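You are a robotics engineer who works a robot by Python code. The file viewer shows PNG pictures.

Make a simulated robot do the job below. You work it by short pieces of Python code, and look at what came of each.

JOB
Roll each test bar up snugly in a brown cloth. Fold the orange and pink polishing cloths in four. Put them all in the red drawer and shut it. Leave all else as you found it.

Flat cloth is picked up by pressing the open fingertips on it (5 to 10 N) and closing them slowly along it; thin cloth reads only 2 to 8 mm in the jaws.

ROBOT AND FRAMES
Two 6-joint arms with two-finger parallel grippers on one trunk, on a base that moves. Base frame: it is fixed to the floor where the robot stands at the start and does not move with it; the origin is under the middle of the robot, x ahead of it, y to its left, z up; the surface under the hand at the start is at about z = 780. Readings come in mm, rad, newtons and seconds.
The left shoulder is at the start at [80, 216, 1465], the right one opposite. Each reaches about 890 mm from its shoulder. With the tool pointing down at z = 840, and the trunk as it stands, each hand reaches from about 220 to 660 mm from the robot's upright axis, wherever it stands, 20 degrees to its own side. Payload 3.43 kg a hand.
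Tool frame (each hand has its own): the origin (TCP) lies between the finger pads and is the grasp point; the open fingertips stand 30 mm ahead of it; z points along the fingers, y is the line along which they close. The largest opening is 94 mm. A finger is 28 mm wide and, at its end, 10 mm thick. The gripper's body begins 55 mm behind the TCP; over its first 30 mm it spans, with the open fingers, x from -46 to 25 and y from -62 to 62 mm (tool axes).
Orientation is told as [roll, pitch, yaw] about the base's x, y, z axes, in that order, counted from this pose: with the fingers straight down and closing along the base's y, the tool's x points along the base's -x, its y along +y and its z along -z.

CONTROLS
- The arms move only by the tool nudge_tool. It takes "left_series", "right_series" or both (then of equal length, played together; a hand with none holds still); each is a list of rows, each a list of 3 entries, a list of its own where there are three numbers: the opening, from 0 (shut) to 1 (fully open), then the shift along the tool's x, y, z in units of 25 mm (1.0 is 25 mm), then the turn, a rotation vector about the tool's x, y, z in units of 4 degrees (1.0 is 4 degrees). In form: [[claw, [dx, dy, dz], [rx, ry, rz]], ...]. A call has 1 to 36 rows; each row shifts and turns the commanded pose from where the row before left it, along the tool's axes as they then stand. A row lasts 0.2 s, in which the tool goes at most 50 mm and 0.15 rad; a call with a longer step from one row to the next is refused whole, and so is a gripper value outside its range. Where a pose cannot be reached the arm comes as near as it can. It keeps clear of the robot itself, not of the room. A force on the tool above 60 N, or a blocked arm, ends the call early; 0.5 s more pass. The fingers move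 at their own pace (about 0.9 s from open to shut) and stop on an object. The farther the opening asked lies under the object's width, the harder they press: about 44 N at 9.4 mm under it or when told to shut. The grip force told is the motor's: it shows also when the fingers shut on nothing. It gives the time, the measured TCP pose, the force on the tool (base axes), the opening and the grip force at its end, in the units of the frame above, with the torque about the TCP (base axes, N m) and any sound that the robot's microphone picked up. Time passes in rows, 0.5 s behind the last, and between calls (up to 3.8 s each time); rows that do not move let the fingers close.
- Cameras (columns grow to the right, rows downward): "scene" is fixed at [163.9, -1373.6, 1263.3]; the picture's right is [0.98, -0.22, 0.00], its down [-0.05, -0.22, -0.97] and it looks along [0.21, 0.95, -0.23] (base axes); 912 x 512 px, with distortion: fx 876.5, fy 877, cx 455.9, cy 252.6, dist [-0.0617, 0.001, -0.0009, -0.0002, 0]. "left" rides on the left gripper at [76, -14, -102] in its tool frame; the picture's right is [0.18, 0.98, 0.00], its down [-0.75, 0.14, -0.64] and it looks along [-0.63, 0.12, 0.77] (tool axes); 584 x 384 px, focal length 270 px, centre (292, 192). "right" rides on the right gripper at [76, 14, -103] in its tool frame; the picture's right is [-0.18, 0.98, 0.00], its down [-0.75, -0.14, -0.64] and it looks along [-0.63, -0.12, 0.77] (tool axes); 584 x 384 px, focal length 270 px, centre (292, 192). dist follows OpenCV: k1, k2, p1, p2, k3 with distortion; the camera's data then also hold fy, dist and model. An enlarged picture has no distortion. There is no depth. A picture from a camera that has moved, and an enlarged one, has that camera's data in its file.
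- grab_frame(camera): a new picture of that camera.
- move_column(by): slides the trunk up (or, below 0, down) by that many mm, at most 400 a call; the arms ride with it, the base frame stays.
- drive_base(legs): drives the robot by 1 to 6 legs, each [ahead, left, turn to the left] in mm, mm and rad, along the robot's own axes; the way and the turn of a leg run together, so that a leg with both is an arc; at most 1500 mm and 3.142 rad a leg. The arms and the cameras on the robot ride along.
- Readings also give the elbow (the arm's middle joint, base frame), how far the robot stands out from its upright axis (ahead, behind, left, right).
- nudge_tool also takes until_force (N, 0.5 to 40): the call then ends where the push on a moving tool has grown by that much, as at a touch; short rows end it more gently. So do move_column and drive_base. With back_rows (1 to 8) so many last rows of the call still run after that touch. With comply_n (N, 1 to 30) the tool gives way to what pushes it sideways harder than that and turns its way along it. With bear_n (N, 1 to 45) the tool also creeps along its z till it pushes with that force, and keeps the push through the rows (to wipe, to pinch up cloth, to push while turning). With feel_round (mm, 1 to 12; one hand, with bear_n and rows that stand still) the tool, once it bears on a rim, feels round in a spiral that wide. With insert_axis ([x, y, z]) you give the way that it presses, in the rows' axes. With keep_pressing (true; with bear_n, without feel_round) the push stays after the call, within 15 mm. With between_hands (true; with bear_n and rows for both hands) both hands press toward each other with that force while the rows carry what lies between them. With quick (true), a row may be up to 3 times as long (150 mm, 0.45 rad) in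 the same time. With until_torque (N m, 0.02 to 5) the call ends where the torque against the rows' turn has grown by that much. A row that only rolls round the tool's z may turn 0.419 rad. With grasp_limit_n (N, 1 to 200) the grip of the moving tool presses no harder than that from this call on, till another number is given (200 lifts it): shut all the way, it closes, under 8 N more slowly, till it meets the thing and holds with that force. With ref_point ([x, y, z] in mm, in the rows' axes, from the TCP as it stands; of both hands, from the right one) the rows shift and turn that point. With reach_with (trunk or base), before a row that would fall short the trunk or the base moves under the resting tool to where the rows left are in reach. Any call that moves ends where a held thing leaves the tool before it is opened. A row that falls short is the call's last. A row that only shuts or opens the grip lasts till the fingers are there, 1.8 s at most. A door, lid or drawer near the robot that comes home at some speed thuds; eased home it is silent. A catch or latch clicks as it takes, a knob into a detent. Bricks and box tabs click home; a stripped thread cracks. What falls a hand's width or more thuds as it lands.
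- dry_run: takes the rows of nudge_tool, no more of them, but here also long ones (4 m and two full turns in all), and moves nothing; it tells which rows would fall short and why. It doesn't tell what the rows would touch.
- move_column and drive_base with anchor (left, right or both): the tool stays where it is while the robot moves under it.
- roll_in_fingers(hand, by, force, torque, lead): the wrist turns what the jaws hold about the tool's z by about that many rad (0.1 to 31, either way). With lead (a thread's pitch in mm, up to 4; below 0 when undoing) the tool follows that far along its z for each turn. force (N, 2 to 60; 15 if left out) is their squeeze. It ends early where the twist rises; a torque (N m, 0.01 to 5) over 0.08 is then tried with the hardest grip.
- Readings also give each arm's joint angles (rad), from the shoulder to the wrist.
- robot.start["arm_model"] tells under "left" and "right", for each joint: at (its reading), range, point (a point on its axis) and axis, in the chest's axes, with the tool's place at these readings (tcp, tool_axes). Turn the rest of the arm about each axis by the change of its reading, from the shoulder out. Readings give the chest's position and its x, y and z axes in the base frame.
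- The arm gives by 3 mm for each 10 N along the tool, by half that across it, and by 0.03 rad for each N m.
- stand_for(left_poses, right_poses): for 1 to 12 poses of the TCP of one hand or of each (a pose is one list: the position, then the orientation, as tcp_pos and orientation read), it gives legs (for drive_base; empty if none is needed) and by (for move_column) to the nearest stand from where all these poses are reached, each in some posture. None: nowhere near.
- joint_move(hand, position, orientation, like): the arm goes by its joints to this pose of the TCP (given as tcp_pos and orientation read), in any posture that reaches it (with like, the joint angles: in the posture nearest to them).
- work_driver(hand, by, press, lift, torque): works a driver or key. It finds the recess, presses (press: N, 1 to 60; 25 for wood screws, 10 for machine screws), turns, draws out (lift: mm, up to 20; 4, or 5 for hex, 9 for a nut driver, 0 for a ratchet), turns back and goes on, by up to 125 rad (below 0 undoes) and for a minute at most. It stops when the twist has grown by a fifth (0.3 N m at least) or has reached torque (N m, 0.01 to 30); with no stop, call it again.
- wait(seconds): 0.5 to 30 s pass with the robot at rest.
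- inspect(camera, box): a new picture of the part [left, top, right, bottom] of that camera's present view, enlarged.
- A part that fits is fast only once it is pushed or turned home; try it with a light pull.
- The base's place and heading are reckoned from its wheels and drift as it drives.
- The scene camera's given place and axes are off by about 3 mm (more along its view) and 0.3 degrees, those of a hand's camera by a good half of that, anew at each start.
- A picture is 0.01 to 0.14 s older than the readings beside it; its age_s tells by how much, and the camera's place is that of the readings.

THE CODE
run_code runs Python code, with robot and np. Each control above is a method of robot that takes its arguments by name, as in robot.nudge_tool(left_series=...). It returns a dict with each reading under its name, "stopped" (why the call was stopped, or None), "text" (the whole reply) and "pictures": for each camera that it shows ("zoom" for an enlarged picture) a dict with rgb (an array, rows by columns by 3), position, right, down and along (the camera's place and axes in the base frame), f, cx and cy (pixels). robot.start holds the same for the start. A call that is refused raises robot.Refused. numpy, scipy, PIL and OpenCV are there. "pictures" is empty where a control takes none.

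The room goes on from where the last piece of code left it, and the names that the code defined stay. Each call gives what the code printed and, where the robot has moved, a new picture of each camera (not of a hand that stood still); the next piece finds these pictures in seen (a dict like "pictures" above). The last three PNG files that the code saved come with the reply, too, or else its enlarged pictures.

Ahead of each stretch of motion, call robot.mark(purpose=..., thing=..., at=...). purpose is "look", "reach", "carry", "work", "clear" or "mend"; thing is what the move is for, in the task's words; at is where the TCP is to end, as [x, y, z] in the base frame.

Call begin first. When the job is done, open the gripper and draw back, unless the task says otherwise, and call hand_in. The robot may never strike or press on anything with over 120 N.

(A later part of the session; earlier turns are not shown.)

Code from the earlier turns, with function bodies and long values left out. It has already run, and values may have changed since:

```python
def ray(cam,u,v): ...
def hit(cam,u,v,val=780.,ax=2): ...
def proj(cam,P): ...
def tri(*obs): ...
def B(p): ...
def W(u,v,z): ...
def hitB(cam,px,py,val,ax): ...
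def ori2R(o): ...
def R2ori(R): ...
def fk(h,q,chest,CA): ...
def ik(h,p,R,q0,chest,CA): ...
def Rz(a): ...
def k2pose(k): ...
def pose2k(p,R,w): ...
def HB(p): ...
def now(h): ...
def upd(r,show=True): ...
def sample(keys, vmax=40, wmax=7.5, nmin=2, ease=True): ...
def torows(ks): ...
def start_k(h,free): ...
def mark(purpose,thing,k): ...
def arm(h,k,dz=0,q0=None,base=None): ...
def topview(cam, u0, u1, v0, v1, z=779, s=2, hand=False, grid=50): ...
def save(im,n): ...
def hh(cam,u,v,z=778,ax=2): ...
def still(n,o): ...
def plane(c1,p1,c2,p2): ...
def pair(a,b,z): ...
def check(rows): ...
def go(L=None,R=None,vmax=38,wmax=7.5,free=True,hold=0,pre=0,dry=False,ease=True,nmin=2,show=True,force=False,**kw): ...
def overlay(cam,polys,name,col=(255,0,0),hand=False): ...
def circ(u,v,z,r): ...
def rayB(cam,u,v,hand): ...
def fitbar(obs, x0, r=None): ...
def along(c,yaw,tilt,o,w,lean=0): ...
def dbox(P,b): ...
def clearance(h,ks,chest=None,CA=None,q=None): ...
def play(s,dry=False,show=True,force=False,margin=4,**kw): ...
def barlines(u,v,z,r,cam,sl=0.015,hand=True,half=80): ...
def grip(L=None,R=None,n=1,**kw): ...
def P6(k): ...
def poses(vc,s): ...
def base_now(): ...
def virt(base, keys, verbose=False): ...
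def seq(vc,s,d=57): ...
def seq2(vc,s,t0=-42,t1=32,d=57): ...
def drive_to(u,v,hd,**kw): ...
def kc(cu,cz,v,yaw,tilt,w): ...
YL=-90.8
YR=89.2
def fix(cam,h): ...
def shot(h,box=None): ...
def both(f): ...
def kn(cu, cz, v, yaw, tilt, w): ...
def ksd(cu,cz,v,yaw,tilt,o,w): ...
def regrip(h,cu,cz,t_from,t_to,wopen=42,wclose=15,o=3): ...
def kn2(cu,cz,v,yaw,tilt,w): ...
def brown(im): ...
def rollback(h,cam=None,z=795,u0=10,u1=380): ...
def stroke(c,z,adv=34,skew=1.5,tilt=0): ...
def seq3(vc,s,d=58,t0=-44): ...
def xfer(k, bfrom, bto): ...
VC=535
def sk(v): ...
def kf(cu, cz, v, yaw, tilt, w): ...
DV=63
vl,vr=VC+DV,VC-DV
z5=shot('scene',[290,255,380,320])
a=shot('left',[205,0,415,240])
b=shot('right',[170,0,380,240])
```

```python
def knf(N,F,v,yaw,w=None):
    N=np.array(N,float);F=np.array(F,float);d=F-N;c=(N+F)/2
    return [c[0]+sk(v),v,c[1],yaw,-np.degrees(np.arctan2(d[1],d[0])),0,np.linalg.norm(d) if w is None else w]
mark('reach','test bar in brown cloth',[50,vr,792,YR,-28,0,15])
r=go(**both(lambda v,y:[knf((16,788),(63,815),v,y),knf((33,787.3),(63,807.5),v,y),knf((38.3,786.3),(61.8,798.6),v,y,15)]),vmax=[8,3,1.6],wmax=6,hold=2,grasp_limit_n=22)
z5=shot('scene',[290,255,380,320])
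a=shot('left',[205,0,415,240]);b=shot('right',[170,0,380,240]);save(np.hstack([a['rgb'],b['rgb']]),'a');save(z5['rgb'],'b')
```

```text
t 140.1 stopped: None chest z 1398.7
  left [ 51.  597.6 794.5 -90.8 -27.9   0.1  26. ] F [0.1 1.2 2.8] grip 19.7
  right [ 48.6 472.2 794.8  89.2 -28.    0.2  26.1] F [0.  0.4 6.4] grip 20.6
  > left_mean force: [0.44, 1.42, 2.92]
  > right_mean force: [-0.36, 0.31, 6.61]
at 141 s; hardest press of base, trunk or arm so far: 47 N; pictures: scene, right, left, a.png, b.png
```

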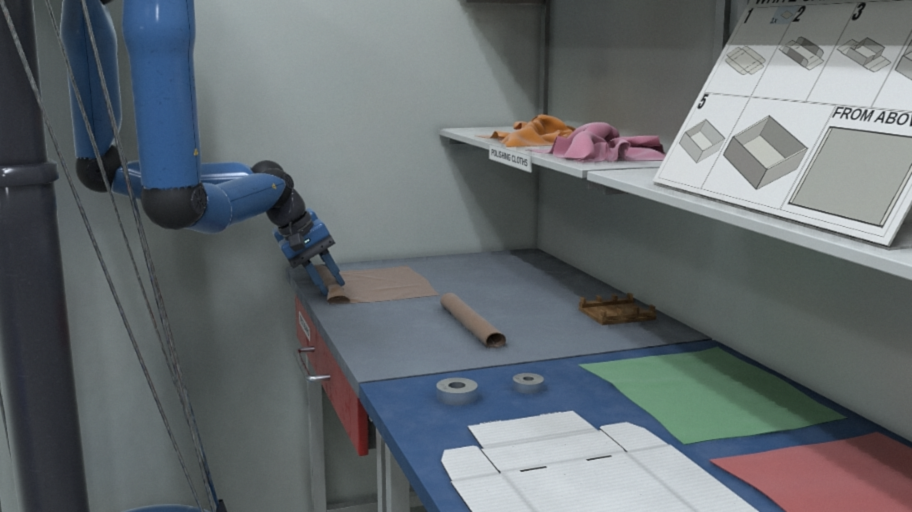

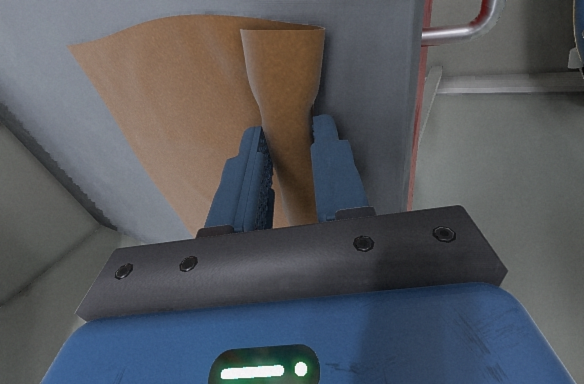

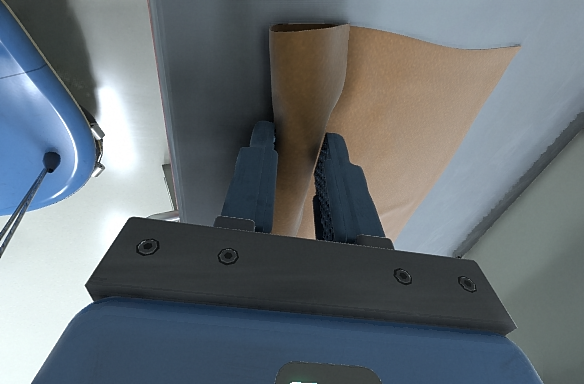

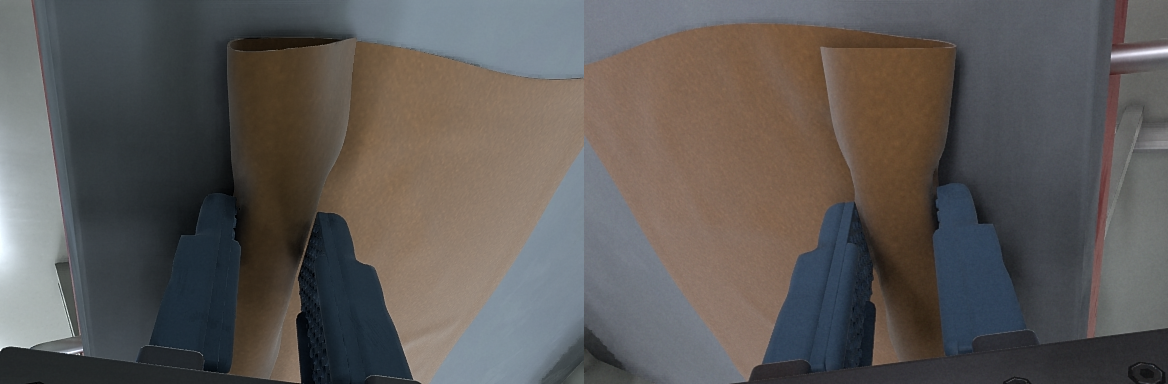

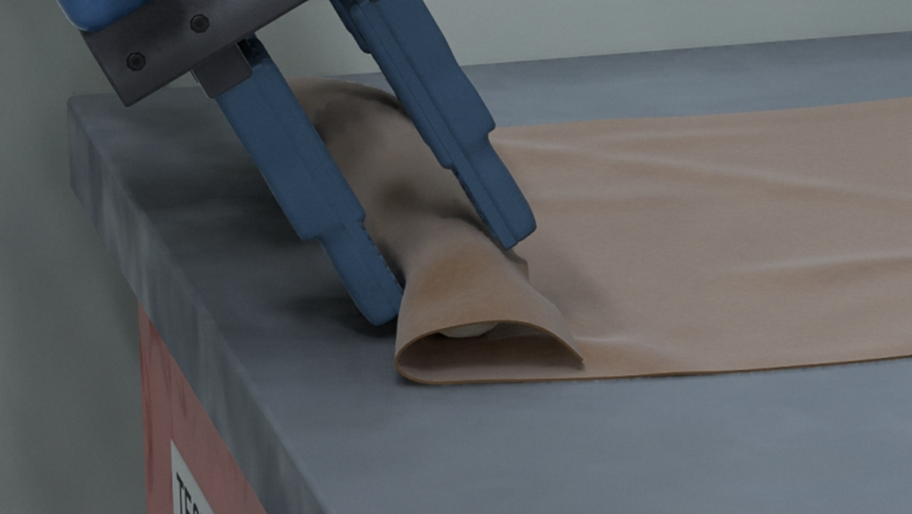

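```python
mark('work','test bar in brown cloth',ksd(52.5,795.5,vr,YR,26,2,15))
r=go(**both(lambda v,y:[ksd(49.5,796,v,y,-20,2,15),ksd(51,795.7,v,y,5,2,15),ksd(52.5,795.5,v,y,26,2,15)]),vmax=8,wmax=6,free=False)
z5=shot('scene',[295,255,385,320])
a=shot('left',[205,0,415,240]);b=shot('right',[170,0,380,240]);save(np.hstack([a['rgb'],b['rgb']]),'a');save(z5['rgb'],'b')
```

```text
t 143.9 stopped: None chest z 1398.6
  left [ 53.8 597.7 797.6 -90.6  26.1  -0.2  24.4] F [-2.1 -1.1  6.9] grip 20.4
  right [ 52.2 471.9 798.5  89.1  25.8   0.2  23.5] F [0.6 1.6 8.9] grip 18.3
at 145 s; hardest press of base, trunk or arm so far: 47 N; pictures: scene, right, left, a.png, b.png
```

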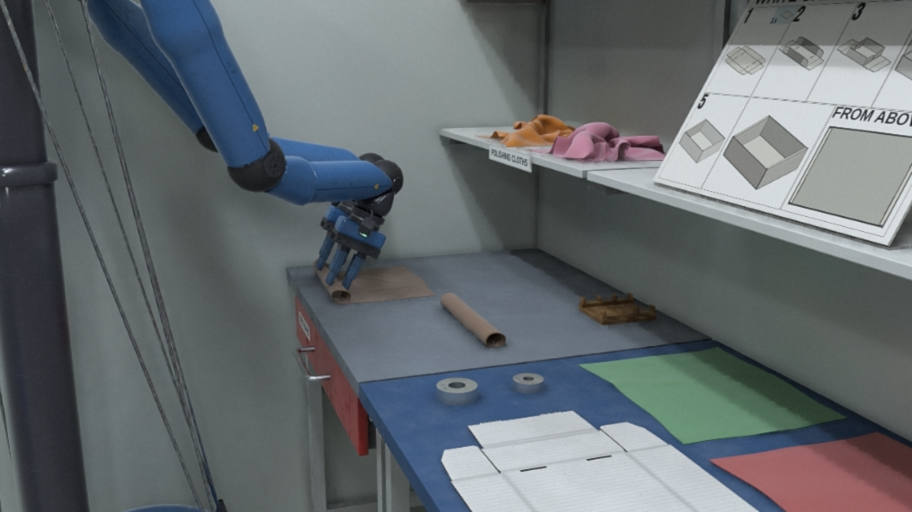

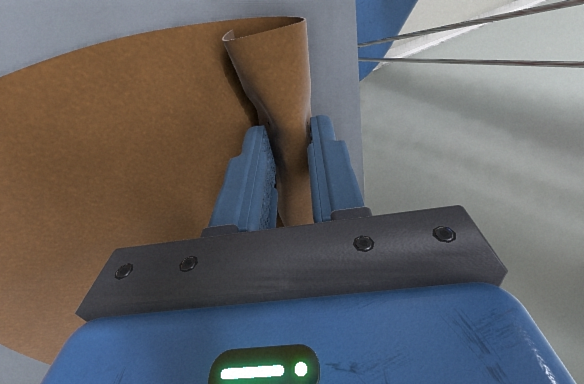

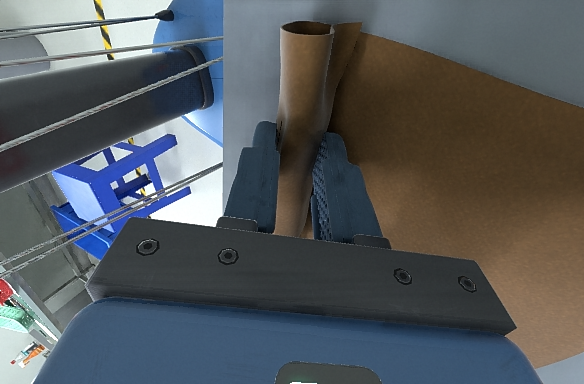

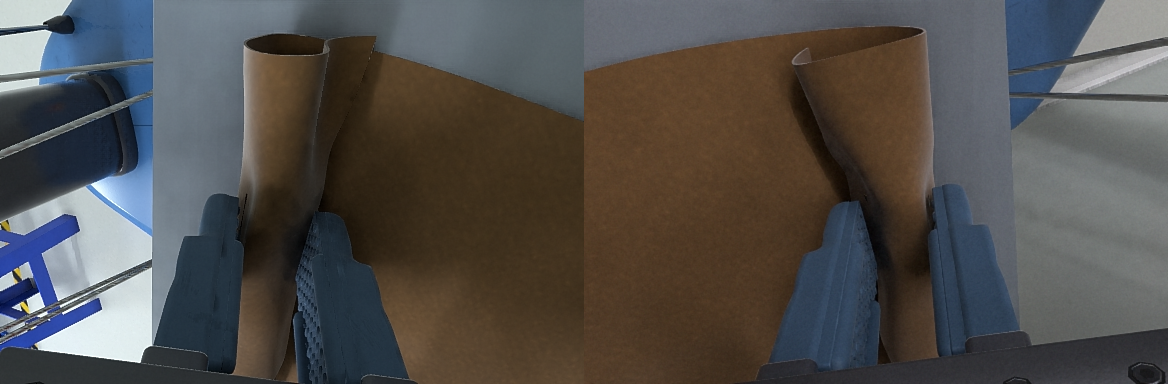

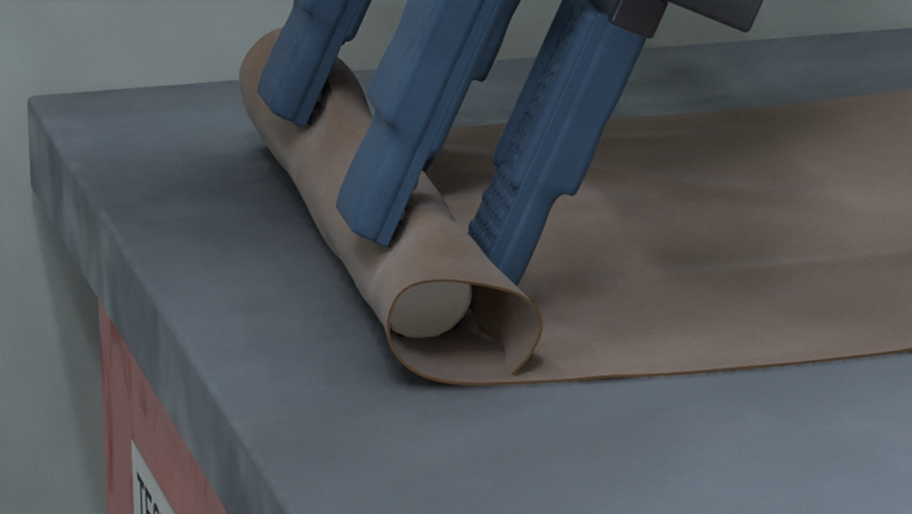

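```python
c0=51
kr0=now('right');kr0[6]=46;kr0[2]+=2
mark('reach','test bar in brown cloth',ksd(c0,794.3,vr,YR,-15,4,15))
r=go(R=[kr0,[c0-0.5,vr,797,YR,6,0,50],[c0-0.5,vr,791,YR,-13,0,48]],vmax=[0.7,8,8],wmax=7,show=False)
r=go(R=[ksd(c0,794.3,vr,YR,-15,4,15)],vmax=0.5,nmin=4,hold=1)
z5=shot('scene',[295,255,385,320])
```

```text
t 152.0 stopped: None chest z 1398.7
  left [ 55.6 597.3 801.9 -90.6  26.3   0.1  17.4] F [-1.   1.2 16.8] grip 9.4
  right [ 52.3 471.5 788.2  89.7 -14.7   0.2  26.5] F [-2.5  0.2 -1.4] grip 19.7
at 152 s; hardest press of base, trunk or arm so far: 47 N; pictures: scene, right, left, 299_zoom.png
```

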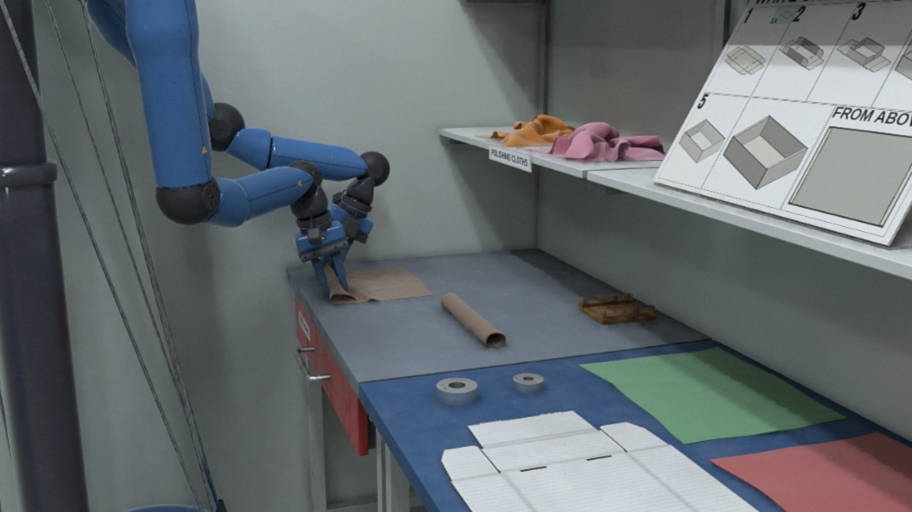

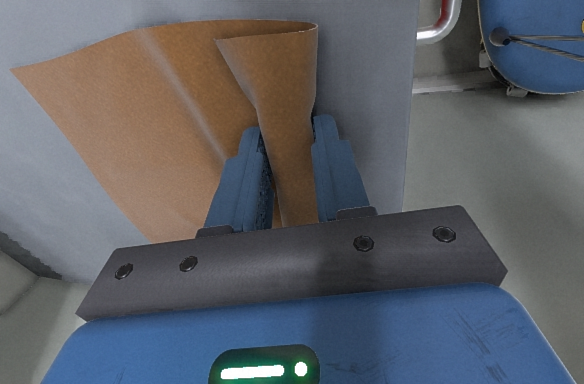

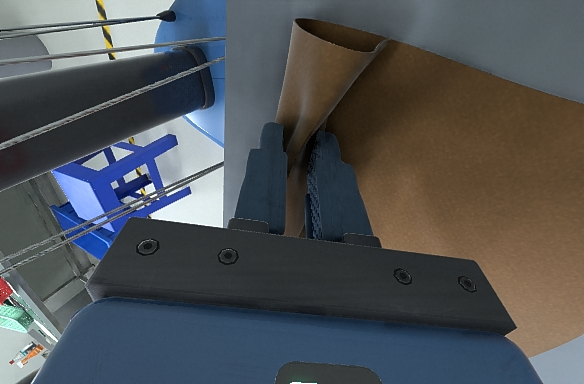

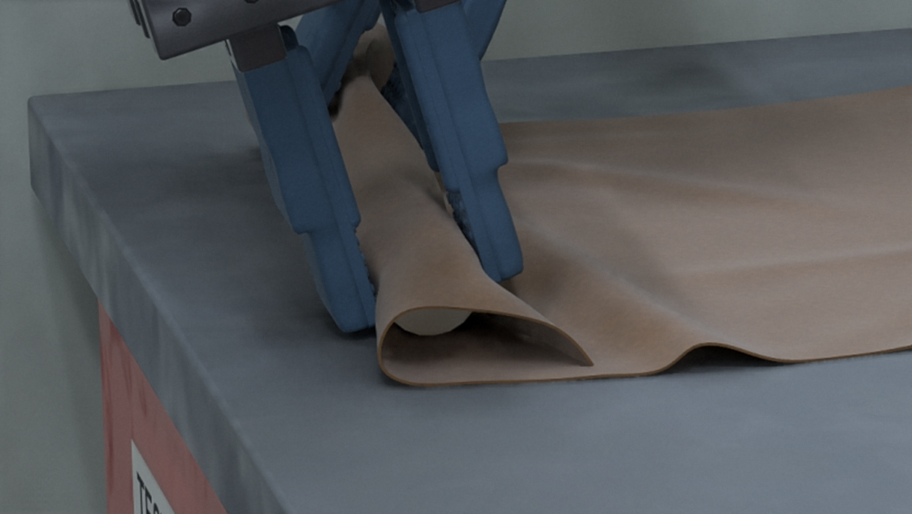

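```python
mark('mend','test bar in brown cloth',ksd(c0,794.3,vl,YL,-15,5,15))
r=go(L=[kn2(48,805,vl,YL,26,17),kn2(48.3,805.3,vl,YL,25,34)],vmax=[4,3],free=False,hold=1)
a=shot('left',[205,0,415,240])
r=go(L=[[62,vl,805,YL,22,0,42],[56,vl,808,YL,9,0,52],[50.5,vl,802,YL,-8,0,52],[51.5,vl,790,YL,-12,0,50]],vmax=[4,8,8,7],wmax=7.5)
b=shot('left',[205,0,415,240]);save(np.hstack([a['rgb'],b['rgb']]),'a')
z5=shot('scene',[295,255,385,320]);save(z5['rgb'],'b')
```

```text
t 154.7 stopped: None chest z 1398.7
  left [ 63.5 598.1 798.1 -90.8  25.1  -0.2  34.3] F [-2.3  3.3  0.5] grip 0.3
  right [ 53.8 471.9 788.2  89.4 -14.8   0.1  26.5] F [-1.2  0.5 -0.1] grip 19.8
t 157.3 stopped: None chest z 1398.6
  left [ 51.7 597.9 789.3 -90.7 -12.1   0.4  49.2] F [-0.1  0.5  0.7] grip 0.0
  right [ 53.8 471.9 788.1  89.4 -14.9   0.1  26.5] F [-1.   0.7  0.4] grip 20.0
at 157 s; hardest press of base, trunk or arm so far: 47 N; pictures: scene, left, a.png, b.png
```

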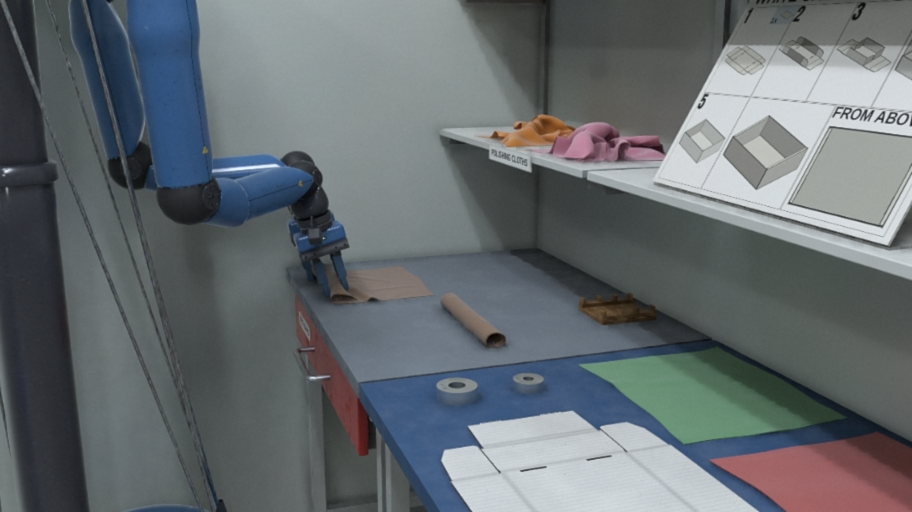

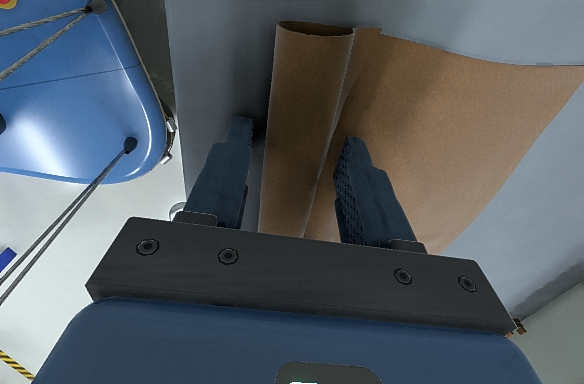

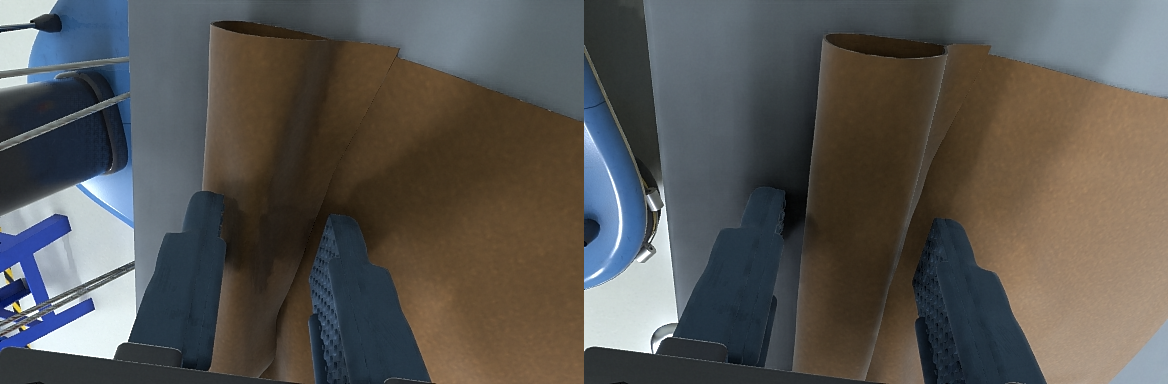

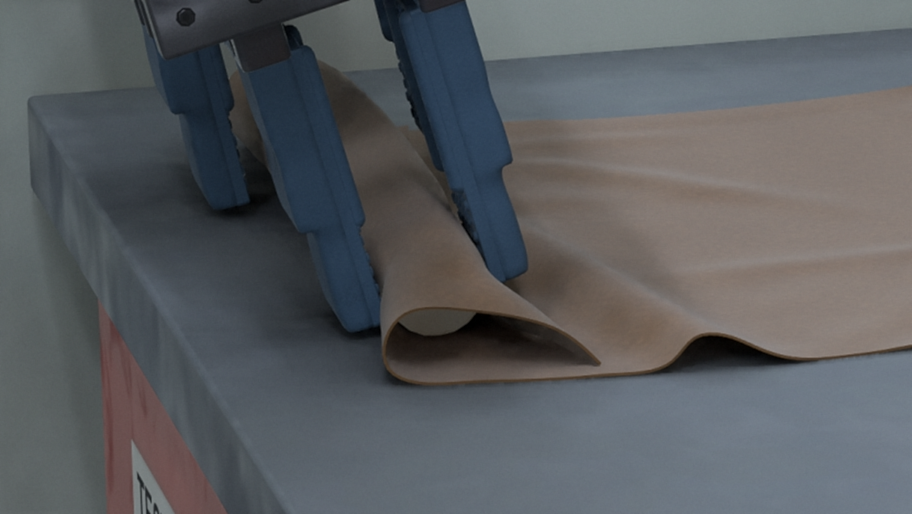

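```python
r=go(L=[ksd(52.3,794.3,vl,YL,-15,5,15)],vmax=0.5,nmin=4,hold=1)
mark('work','test bar in brown cloth',ksd(58,797,vr,YR,26,5.5,15))
r=go(L=[ksd(53,797.5,vl,YL,-9,5,15),ksd(56,797.5,vl,YL,12,5,15),ksd(58.5,797,vl,YL,26,5,15)],R=[ksd(53.3,797.5,vr,YR,-9,6,15),ksd(56,797.5,vr,YR,12,6,15),ksd(58,797.5,vr,YR,26,6,15)],vmax=8,wmax=6)
z5=shot('scene',[295,255,385,320])
a=shot('left',[205,0,415,240]);b=shot('right',[170,0,380,240]);save(np.hstack([a['rgb'],b['rgb']]),'a');save(z5['rgb'],'b')
```

```text
t 159.3 stopped: None chest z 1398.6
  left [ 54.5 597.6 789.9 -90.7 -14.7  -0.3  26.5] F [-1.1 -1.1  0.4] grip 21.5
  right [ 53.8 471.9 788.1  89.3 -14.9   0.1  26.5] F [-1.   0.8  0.5] grip 19.6
t 161.5 stopped: None chest z 1398.6
  left [ 57.5 597.8 792.2 -91.   25.9   0.   26.5] F [-1.6 -0.9 -3.3] grip 21.0
  right [ 55.  472.1 792.   88.8  25.8   0.2  26.5] F [-1.2  1.2 -1.2] grip 19.7
at 161 s; hardest press of base, trunk or arm so far: 47 N; pictures: scene, right, left, a.png, b.png
```

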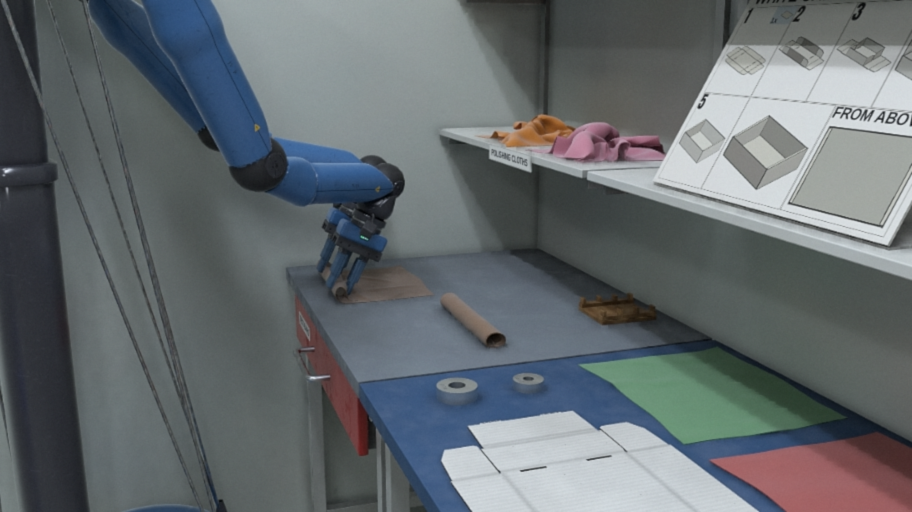

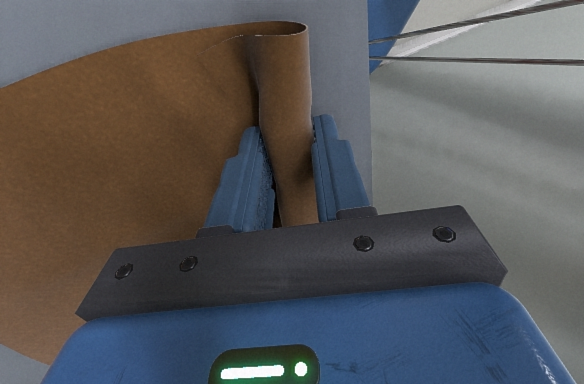

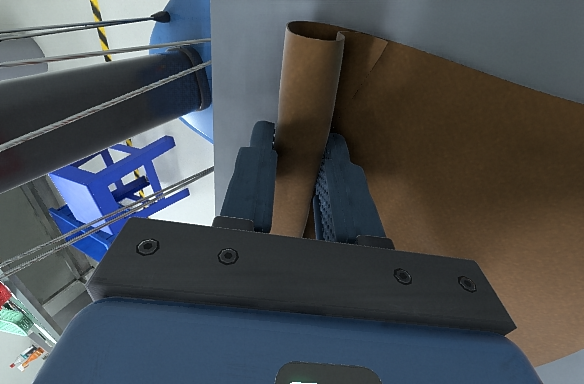

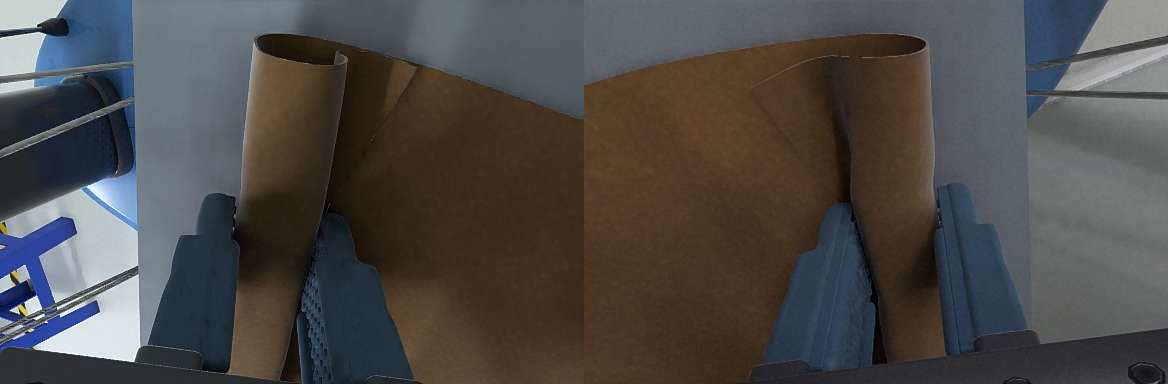

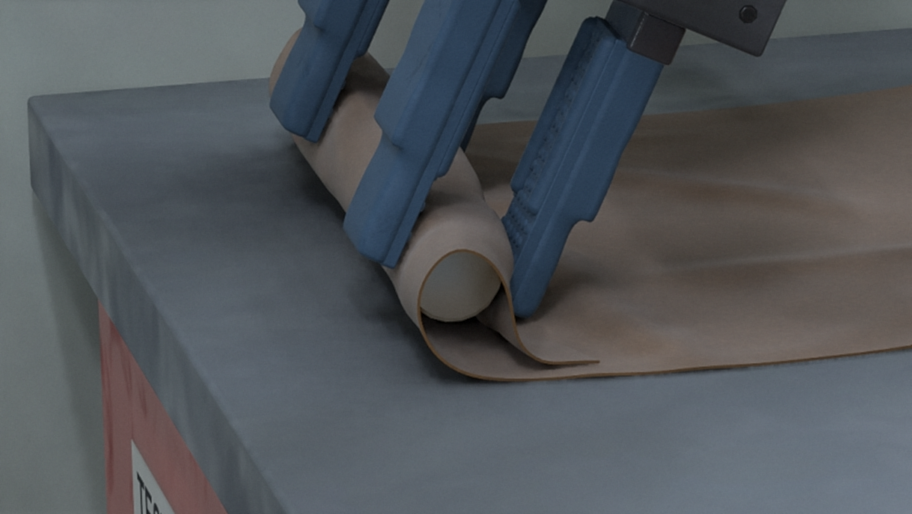

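```python
def handover(hopen,c_open,hroll=None,c_from=None,c_to=None,zc=795.5,o=5):
    # hopen lets go, swings back and grips at c_open while hroll rolls from c_from to c_to
    vo,yo=(vl,YL) if hopen=='left' else (vr,YR)
    k0=now(hopen);k0[6]=46;k0[2]+=4.5
    cm=c_open if hroll is None else (c_from+c_to)/2
    a={hopen[0].upper():[k0,[cm+sk(vo),vo,798,yo,7,0,50],[c_open+sk(vo),vo,790.5,yo,-13,0,48]]}
    if hroll:
        vh,yh=(vl,YL) if hroll=='left' else (vr,YR); k1=now(hroll);k1[6]=15
        a[hroll[0].upper()]=[k1,ksd(cm,zc,vh,yh,5,o,15),ksd(c_to,zc+1.3,vh,yh,26,o,15)]
    go(**a,vmax=[1.5,8,8],wmax=6.5,show=False)
    return go(**{hopen[0].upper():[ksd(c_open,795,vo,yo,-15,o,15)]},vmax=0.5,nmin=4,hold=1)
mark('work','test bar in brown cloth',ksd(68,797,vr,YR,26,5,15))
r=handover('right',58.5)
r=handover('left',67.5,'right',58.5,67.5)
z5=shot('scene',[300,255,390,320])
a=shot('left',[205,0,415,240]);b=shot('right',[170,0,380,240]);save(np.hstack([a['rgb'],b['rgb']]),'a');save(z5['rgb'],'b')
```

```text
t 166.6 stopped: None chest z 1398.7
  left [ 57.5 598.  792.3 -90.6  25.6   0.1  26.6] F [-0.3 -0.3 -5.5] grip 21.6
  right [ 58.4 471.8 790.1  89.3 -15.1   0.1  26.4] F [-0.7  0.6  2. ] grip 20.9
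t 171.6 stopped: None chest z 1398.7
  left [ 69.3 597.9 790.1 -90.8 -15.1   0.1  26.5] F [-1.3  0.4 -0.8] grip 22.0
  right [ 65.  472.8 791.9  88.9  25.6   0.2  26.5] F [-0.5 -1.5 -1.1] grip 20.7
at 172 s; hardest press of base, trunk or arm so far: 47 N; pictures: scene, right, left, a.png, b.png
```

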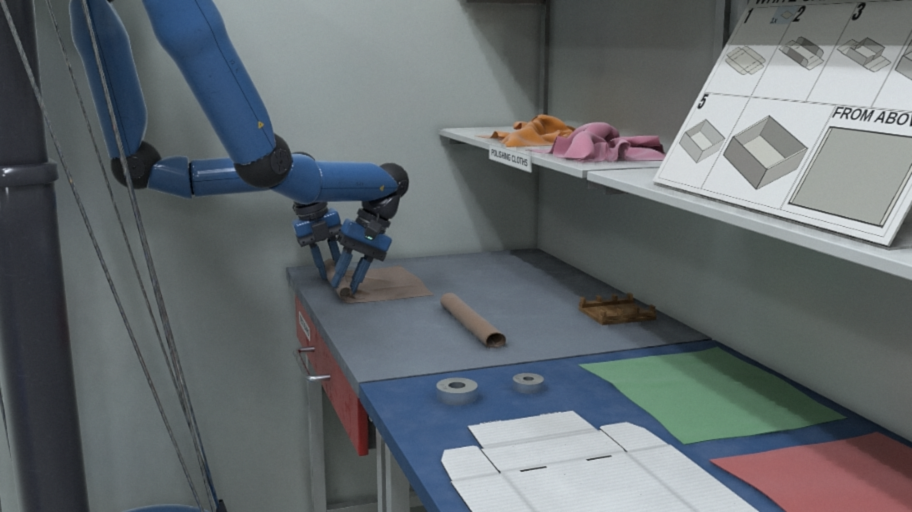

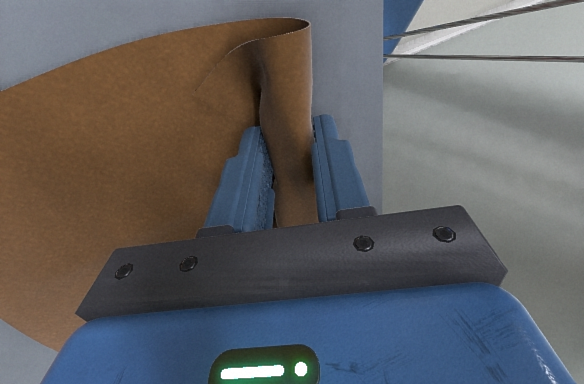

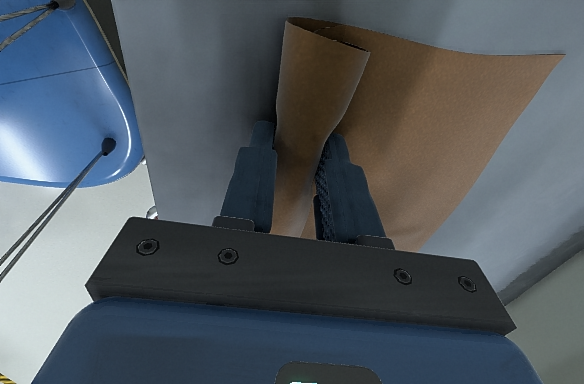

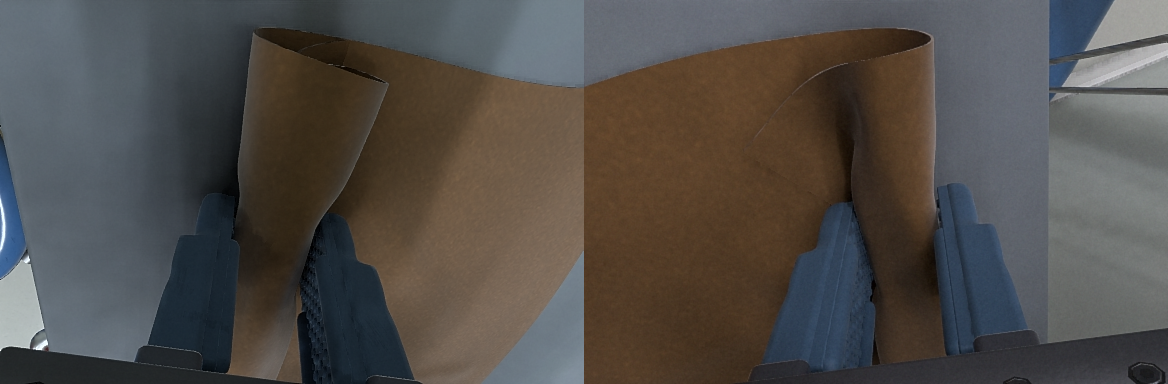

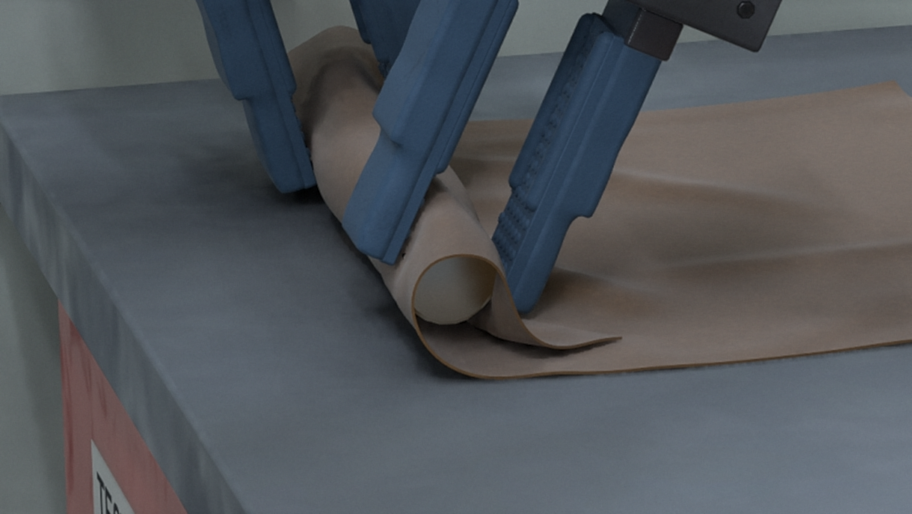

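```python
kr0=now('right');kr0[6]=44;kr0[2]+=5
kl0=now('left');kl0[6]=15
Rk=[kr0,[66,vr,803,YR,16,0,46],[68,vr,821,YR,4,0,44]]
Lk=[kl0,ksd(72.5,796,vl,YL,5,5,15),ksd(77.5,797.3,vl,YL,25,5,15)]
mark('work','test bar in brown cloth',Lk[-1])
r=go(L=Lk,R=Rk,vmax=[1.6,8,8],wmax=6)
z5=shot('scene',[300,255,390,320])
a=shot('left',[205,0,415,240]);b=shot('right',[170,0,380,240]);save(np.hstack([a['rgb'],b['rgb']]),'a');save(z5['rgb'],'b')
```

```text
t 175.3 stopped: None chest z 1398.6
  left [ 77.  598.1 792.9 -90.6  24.9  -0.2  26.4] F [-2.8 -1.5 -3. ] grip 21.3
  right [ 68.5 471.1 821.6  89.4   4.2  -0.1  44.9] F [ 0.5 -1.4 -2.2] grip 0.0
at 175 s; hardest press of base, trunk or arm so far: 47 N; pictures: scene, right, left, a.png, b.png
```

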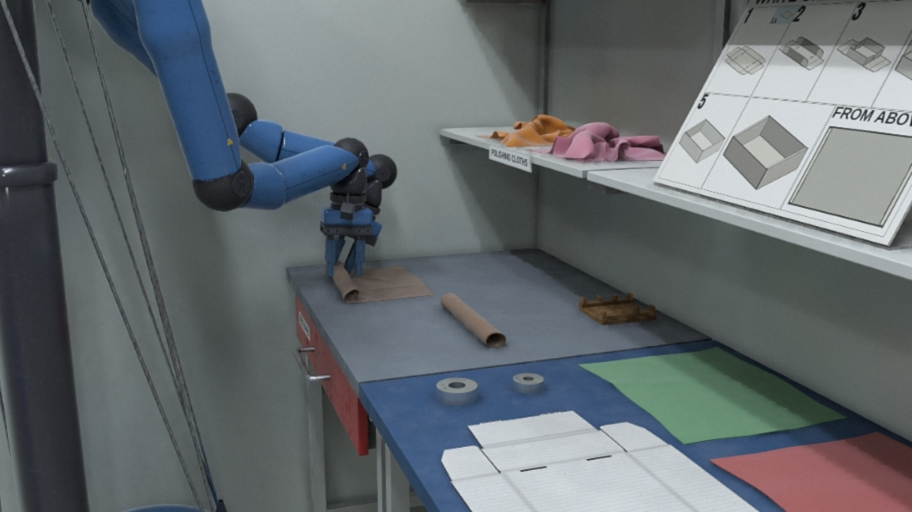

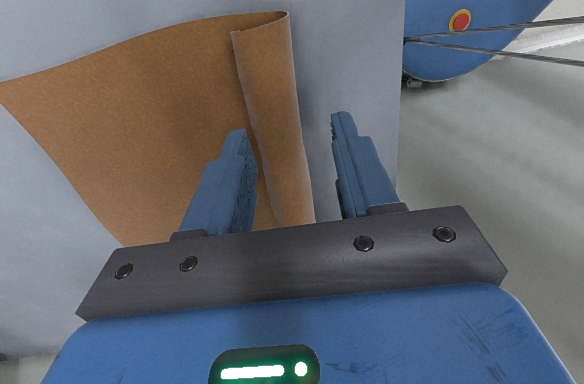

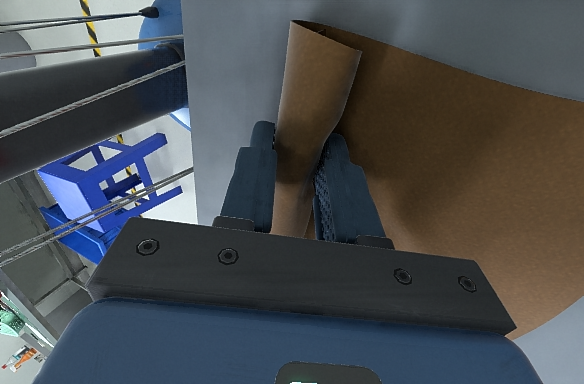

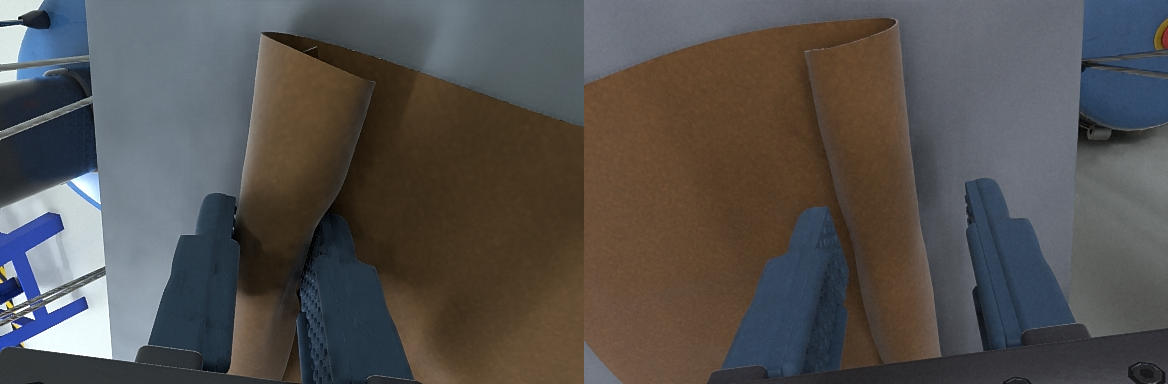

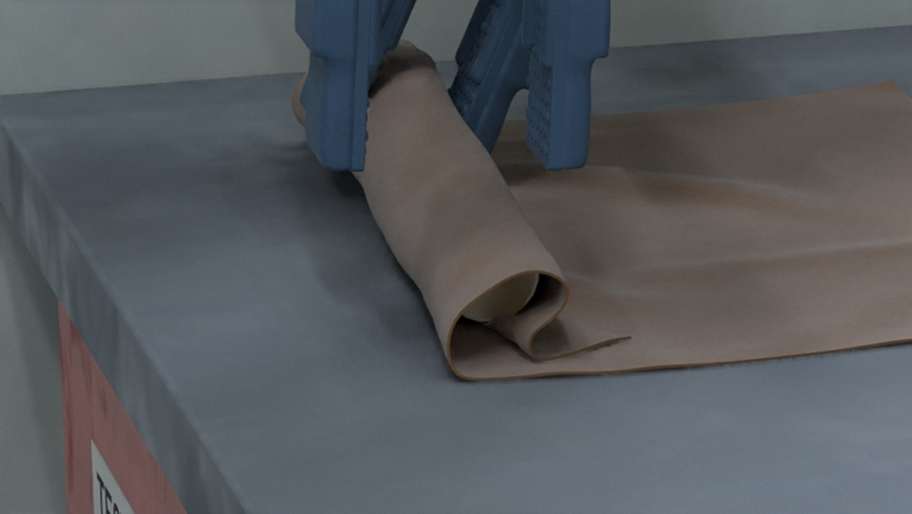

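```python
DV=58;vl,vr=VC+DV,VC-DV
kl0=now('left');kl0[6]=42;kl0[2]+=3.5
kr0=now('right');kr0[6]=40
Lk=[kl0,[78,vl+3,806,YL,17,0,44],[70,vl,823,YL,6,0,36],[55,vl,818,YL,0,0,13],[45.5,vl,807.5,YL,0,0,13]]
Rk=[kr0,[66,vr-3,821,YR,3,0,30],[63,vr,821,YR,2,0,20],[54,vr,818,YR,0,0,13],[44,vr,807.5,YR,0,0,13]]
mark('reach','rolled test bar',Rk[-1])
r=go(L=Lk,R=Rk,vmax=[1.6,10,10,8,8],wmax=7)
print(rollback('left'),rollback('right'))
z5=shot('scene',[300,255,390,320])
```

```text
t 178.8 stopped: None chest z 1398.6
  left [ 44.7 592.7 808.8 -90.6  -0.3  -0.   13.6] F [-1.1  2.   0.9] grip 0.2
  right [ 43.7 477.5 807.8  89.3   0.2  -0.2  12.9] F [0.3 0.4 1. ] grip 0.1
[54.5, 55.6] [47.5, 46.0]
at 179 s; hardest press of base, trunk or arm so far: 47 N; pictures: scene, right, left, 339_zoom.png
```

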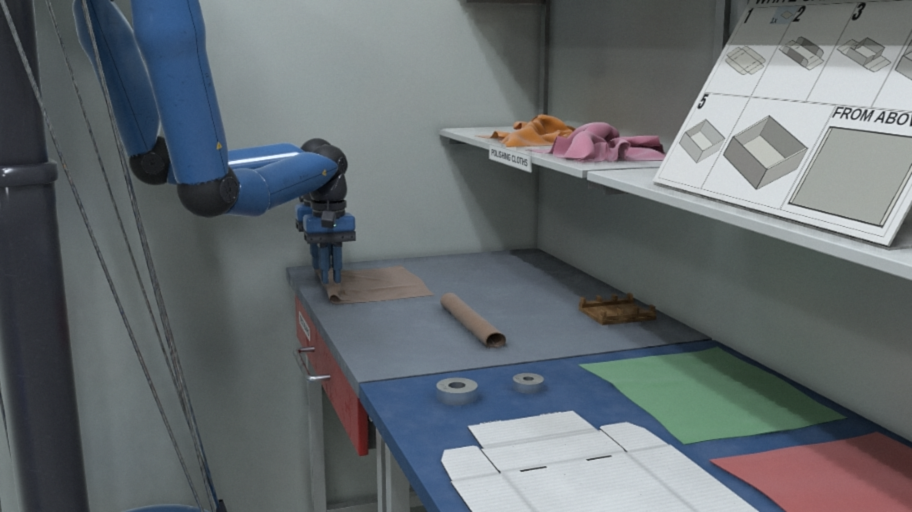

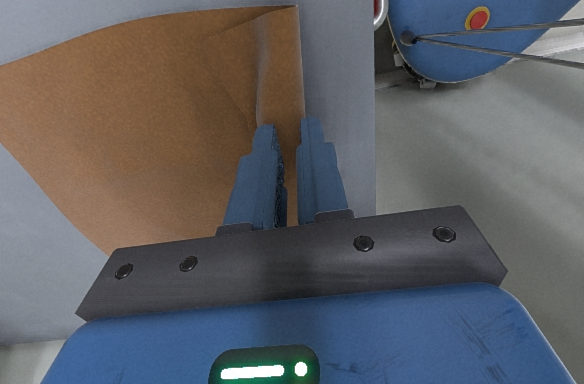

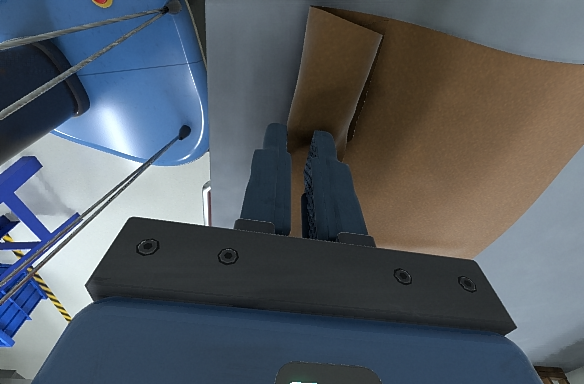

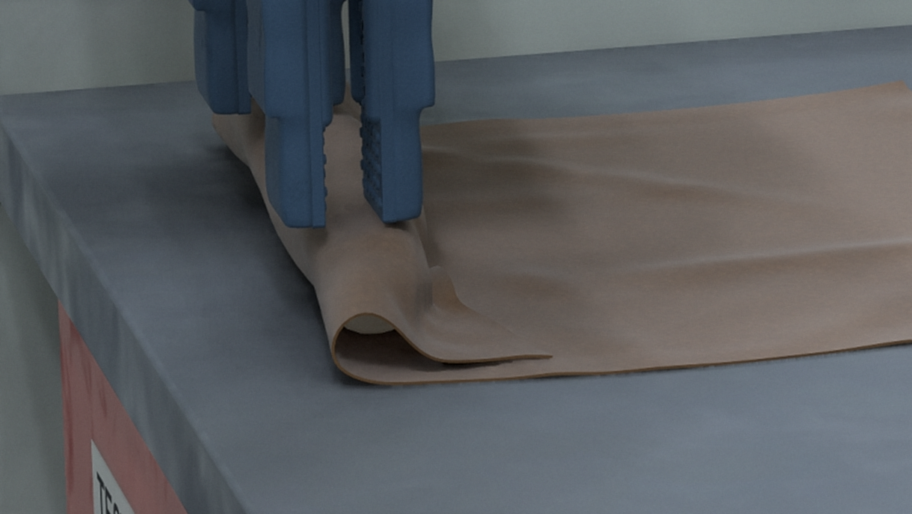

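```python
a=shot('left',[205,0,415,240]);b=shot('right',[150,0,360,240]);save(np.hstack([a['rgb'],b['rgb']]),'a')
z6=shot('scene',[312,268,372,310]);save(z6['rgb'],'b')
print(hitB(z5,372,300,455,1),hitB(z5,552,356,781,2),hitB(z5,380,385,779,2))
print(hh(b,0,0,781))
```

```text
[ 51.1 455.  788.8] [ 88.6 418.2 781. ] [ 44.7 413.7 779. ]
[135.3 393.3 781. ]
at 179 s; hardest press of base, trunk or arm so far: 47 N; pictures: a.png, b.png
```

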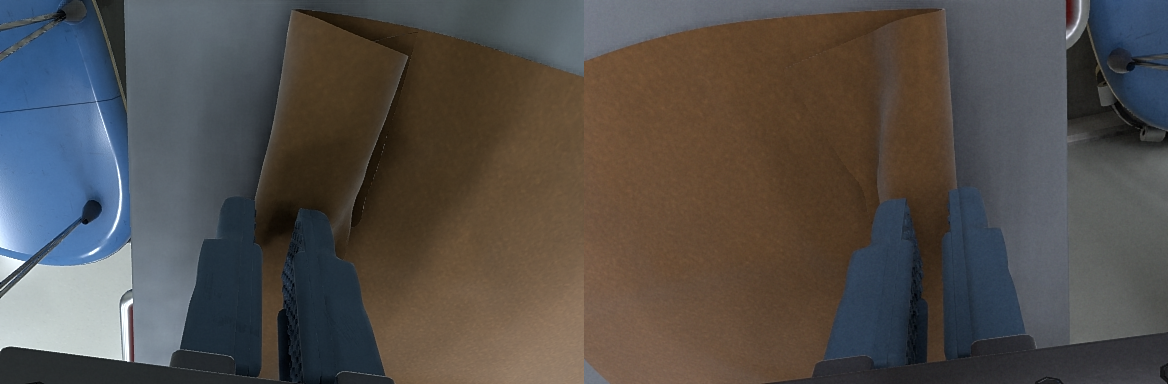

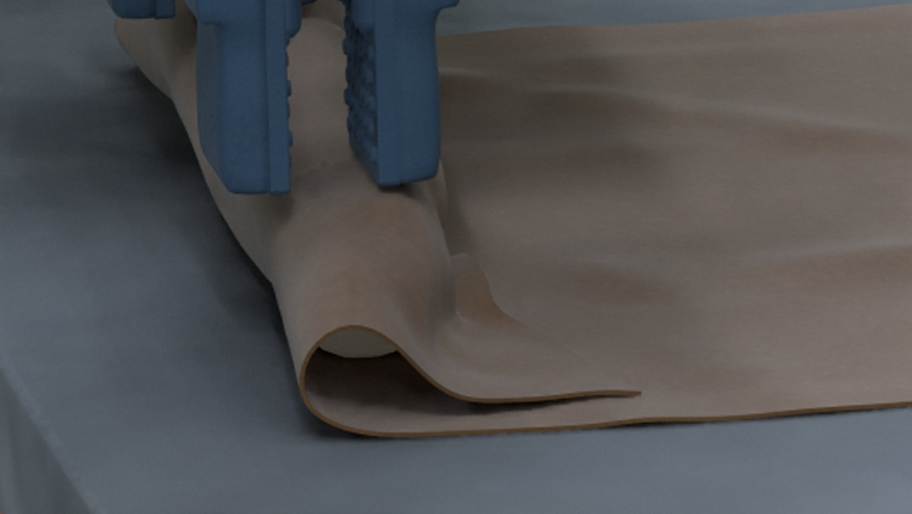

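```python
A=shot('left');Bb=shot('right')
save(np.hstack([topview(A,0,280,380,700,s=2,z=781,hand=True,grid=25),topview(Bb,0,280,380,700,s=2,z=781,hand=True,grid=25)]),'t2')
z7=shot('scene',[300,245,450,320]);save(topview(z7,0,280,380,700,s=2,z=779,grid=25),'t1')
```

```text
at 179 s; hardest press of base, trunk or arm so far: 47 N; pictures: t2.png, t1.png
```

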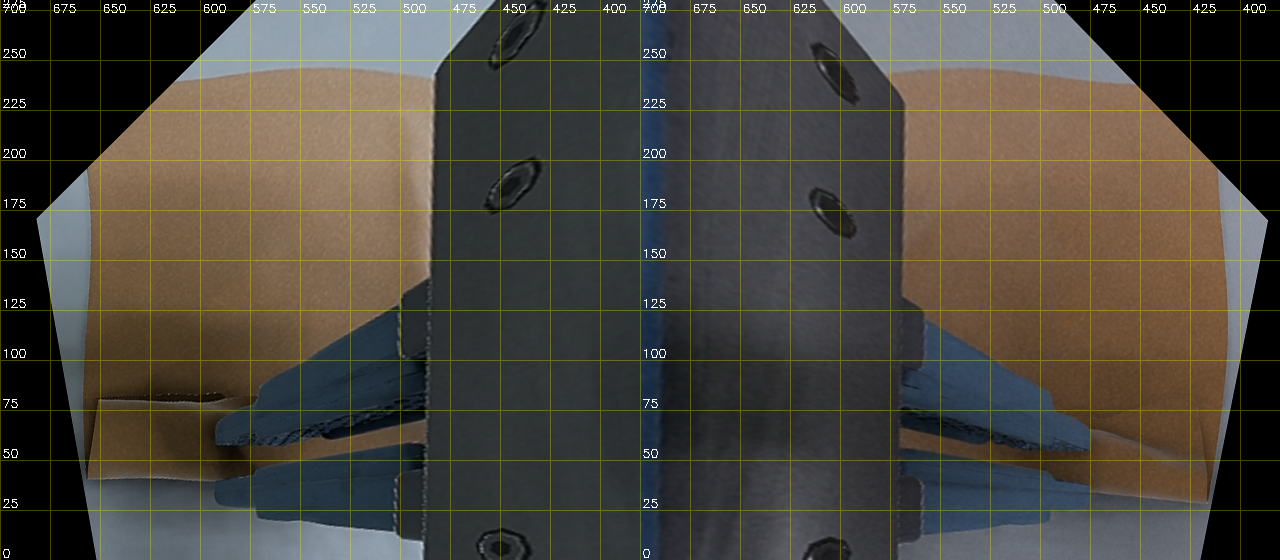

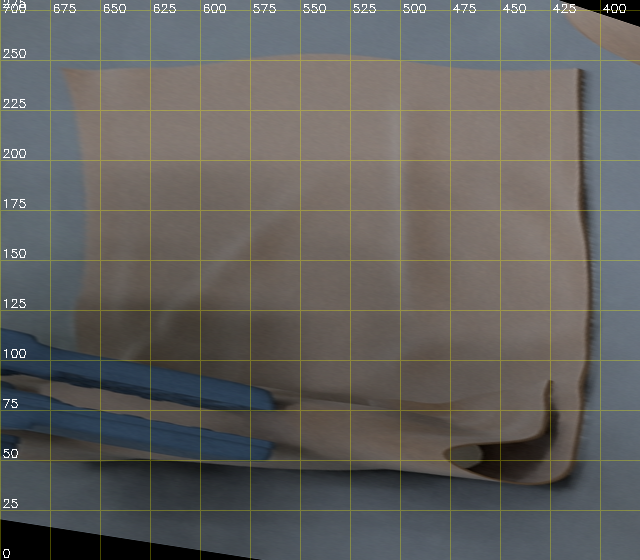

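```python
DV=63;vl,vr=VC+DV,VC-DV
YL,YR=-90.5,89.5
mark('mend','test bar in brown cloth',ksd(50,794.5,vr,YR,-15,5,15))
r=go(R=[[45,vr+4,814,YR,0,0,40],[48,vr+1,810,YR,-6,0,54],[50,vr,790,YR,-12,0,52]],vmax=[2,3,7],wmax=6,show=False)
r=go(R=[ksd(49.5,794.5,vr,YR,-15,5,15)],vmax=0.5,nmin=4,hold=1,show=False)
r=go(L=[[47,vl-4,815,YL,0,0,42],[55,vl-1,811,YL,-6,0,60],[57,vl,790.5,YL,-11,0,58]],vmax=[2,4,7],wmax=6,show=False)
r=go(L=[ksd(50.5,794.5,vl,YL,-15,5,15)],vmax=1.5,nmin=4,hold=1)
z5=shot('scene',[300,255,390,320])
a=shot('left',[205,0,415,240]);b=shot('right',[170,0,380,240]);save(np.hstack([a['rgb'],b['rgb']]),'a');save(z5['rgb'],'b')
```

```text
t 187.5 stopped: None chest z 1398.7
  left [ 51.7 597.7 789.7 -90.7 -15.   -0.4  26.5] F [ 1.   0.9 -1.1] grip 20.4
  right [ 50.1 472.2 789.4  89.4 -15.3   0.1  26.3] F [ 1.5 -0.1  2.3] grip 21.3
at 187 s; hardest press of base, trunk or arm so far: 47 N; pictures: scene, right, left, a.png, b.png
```

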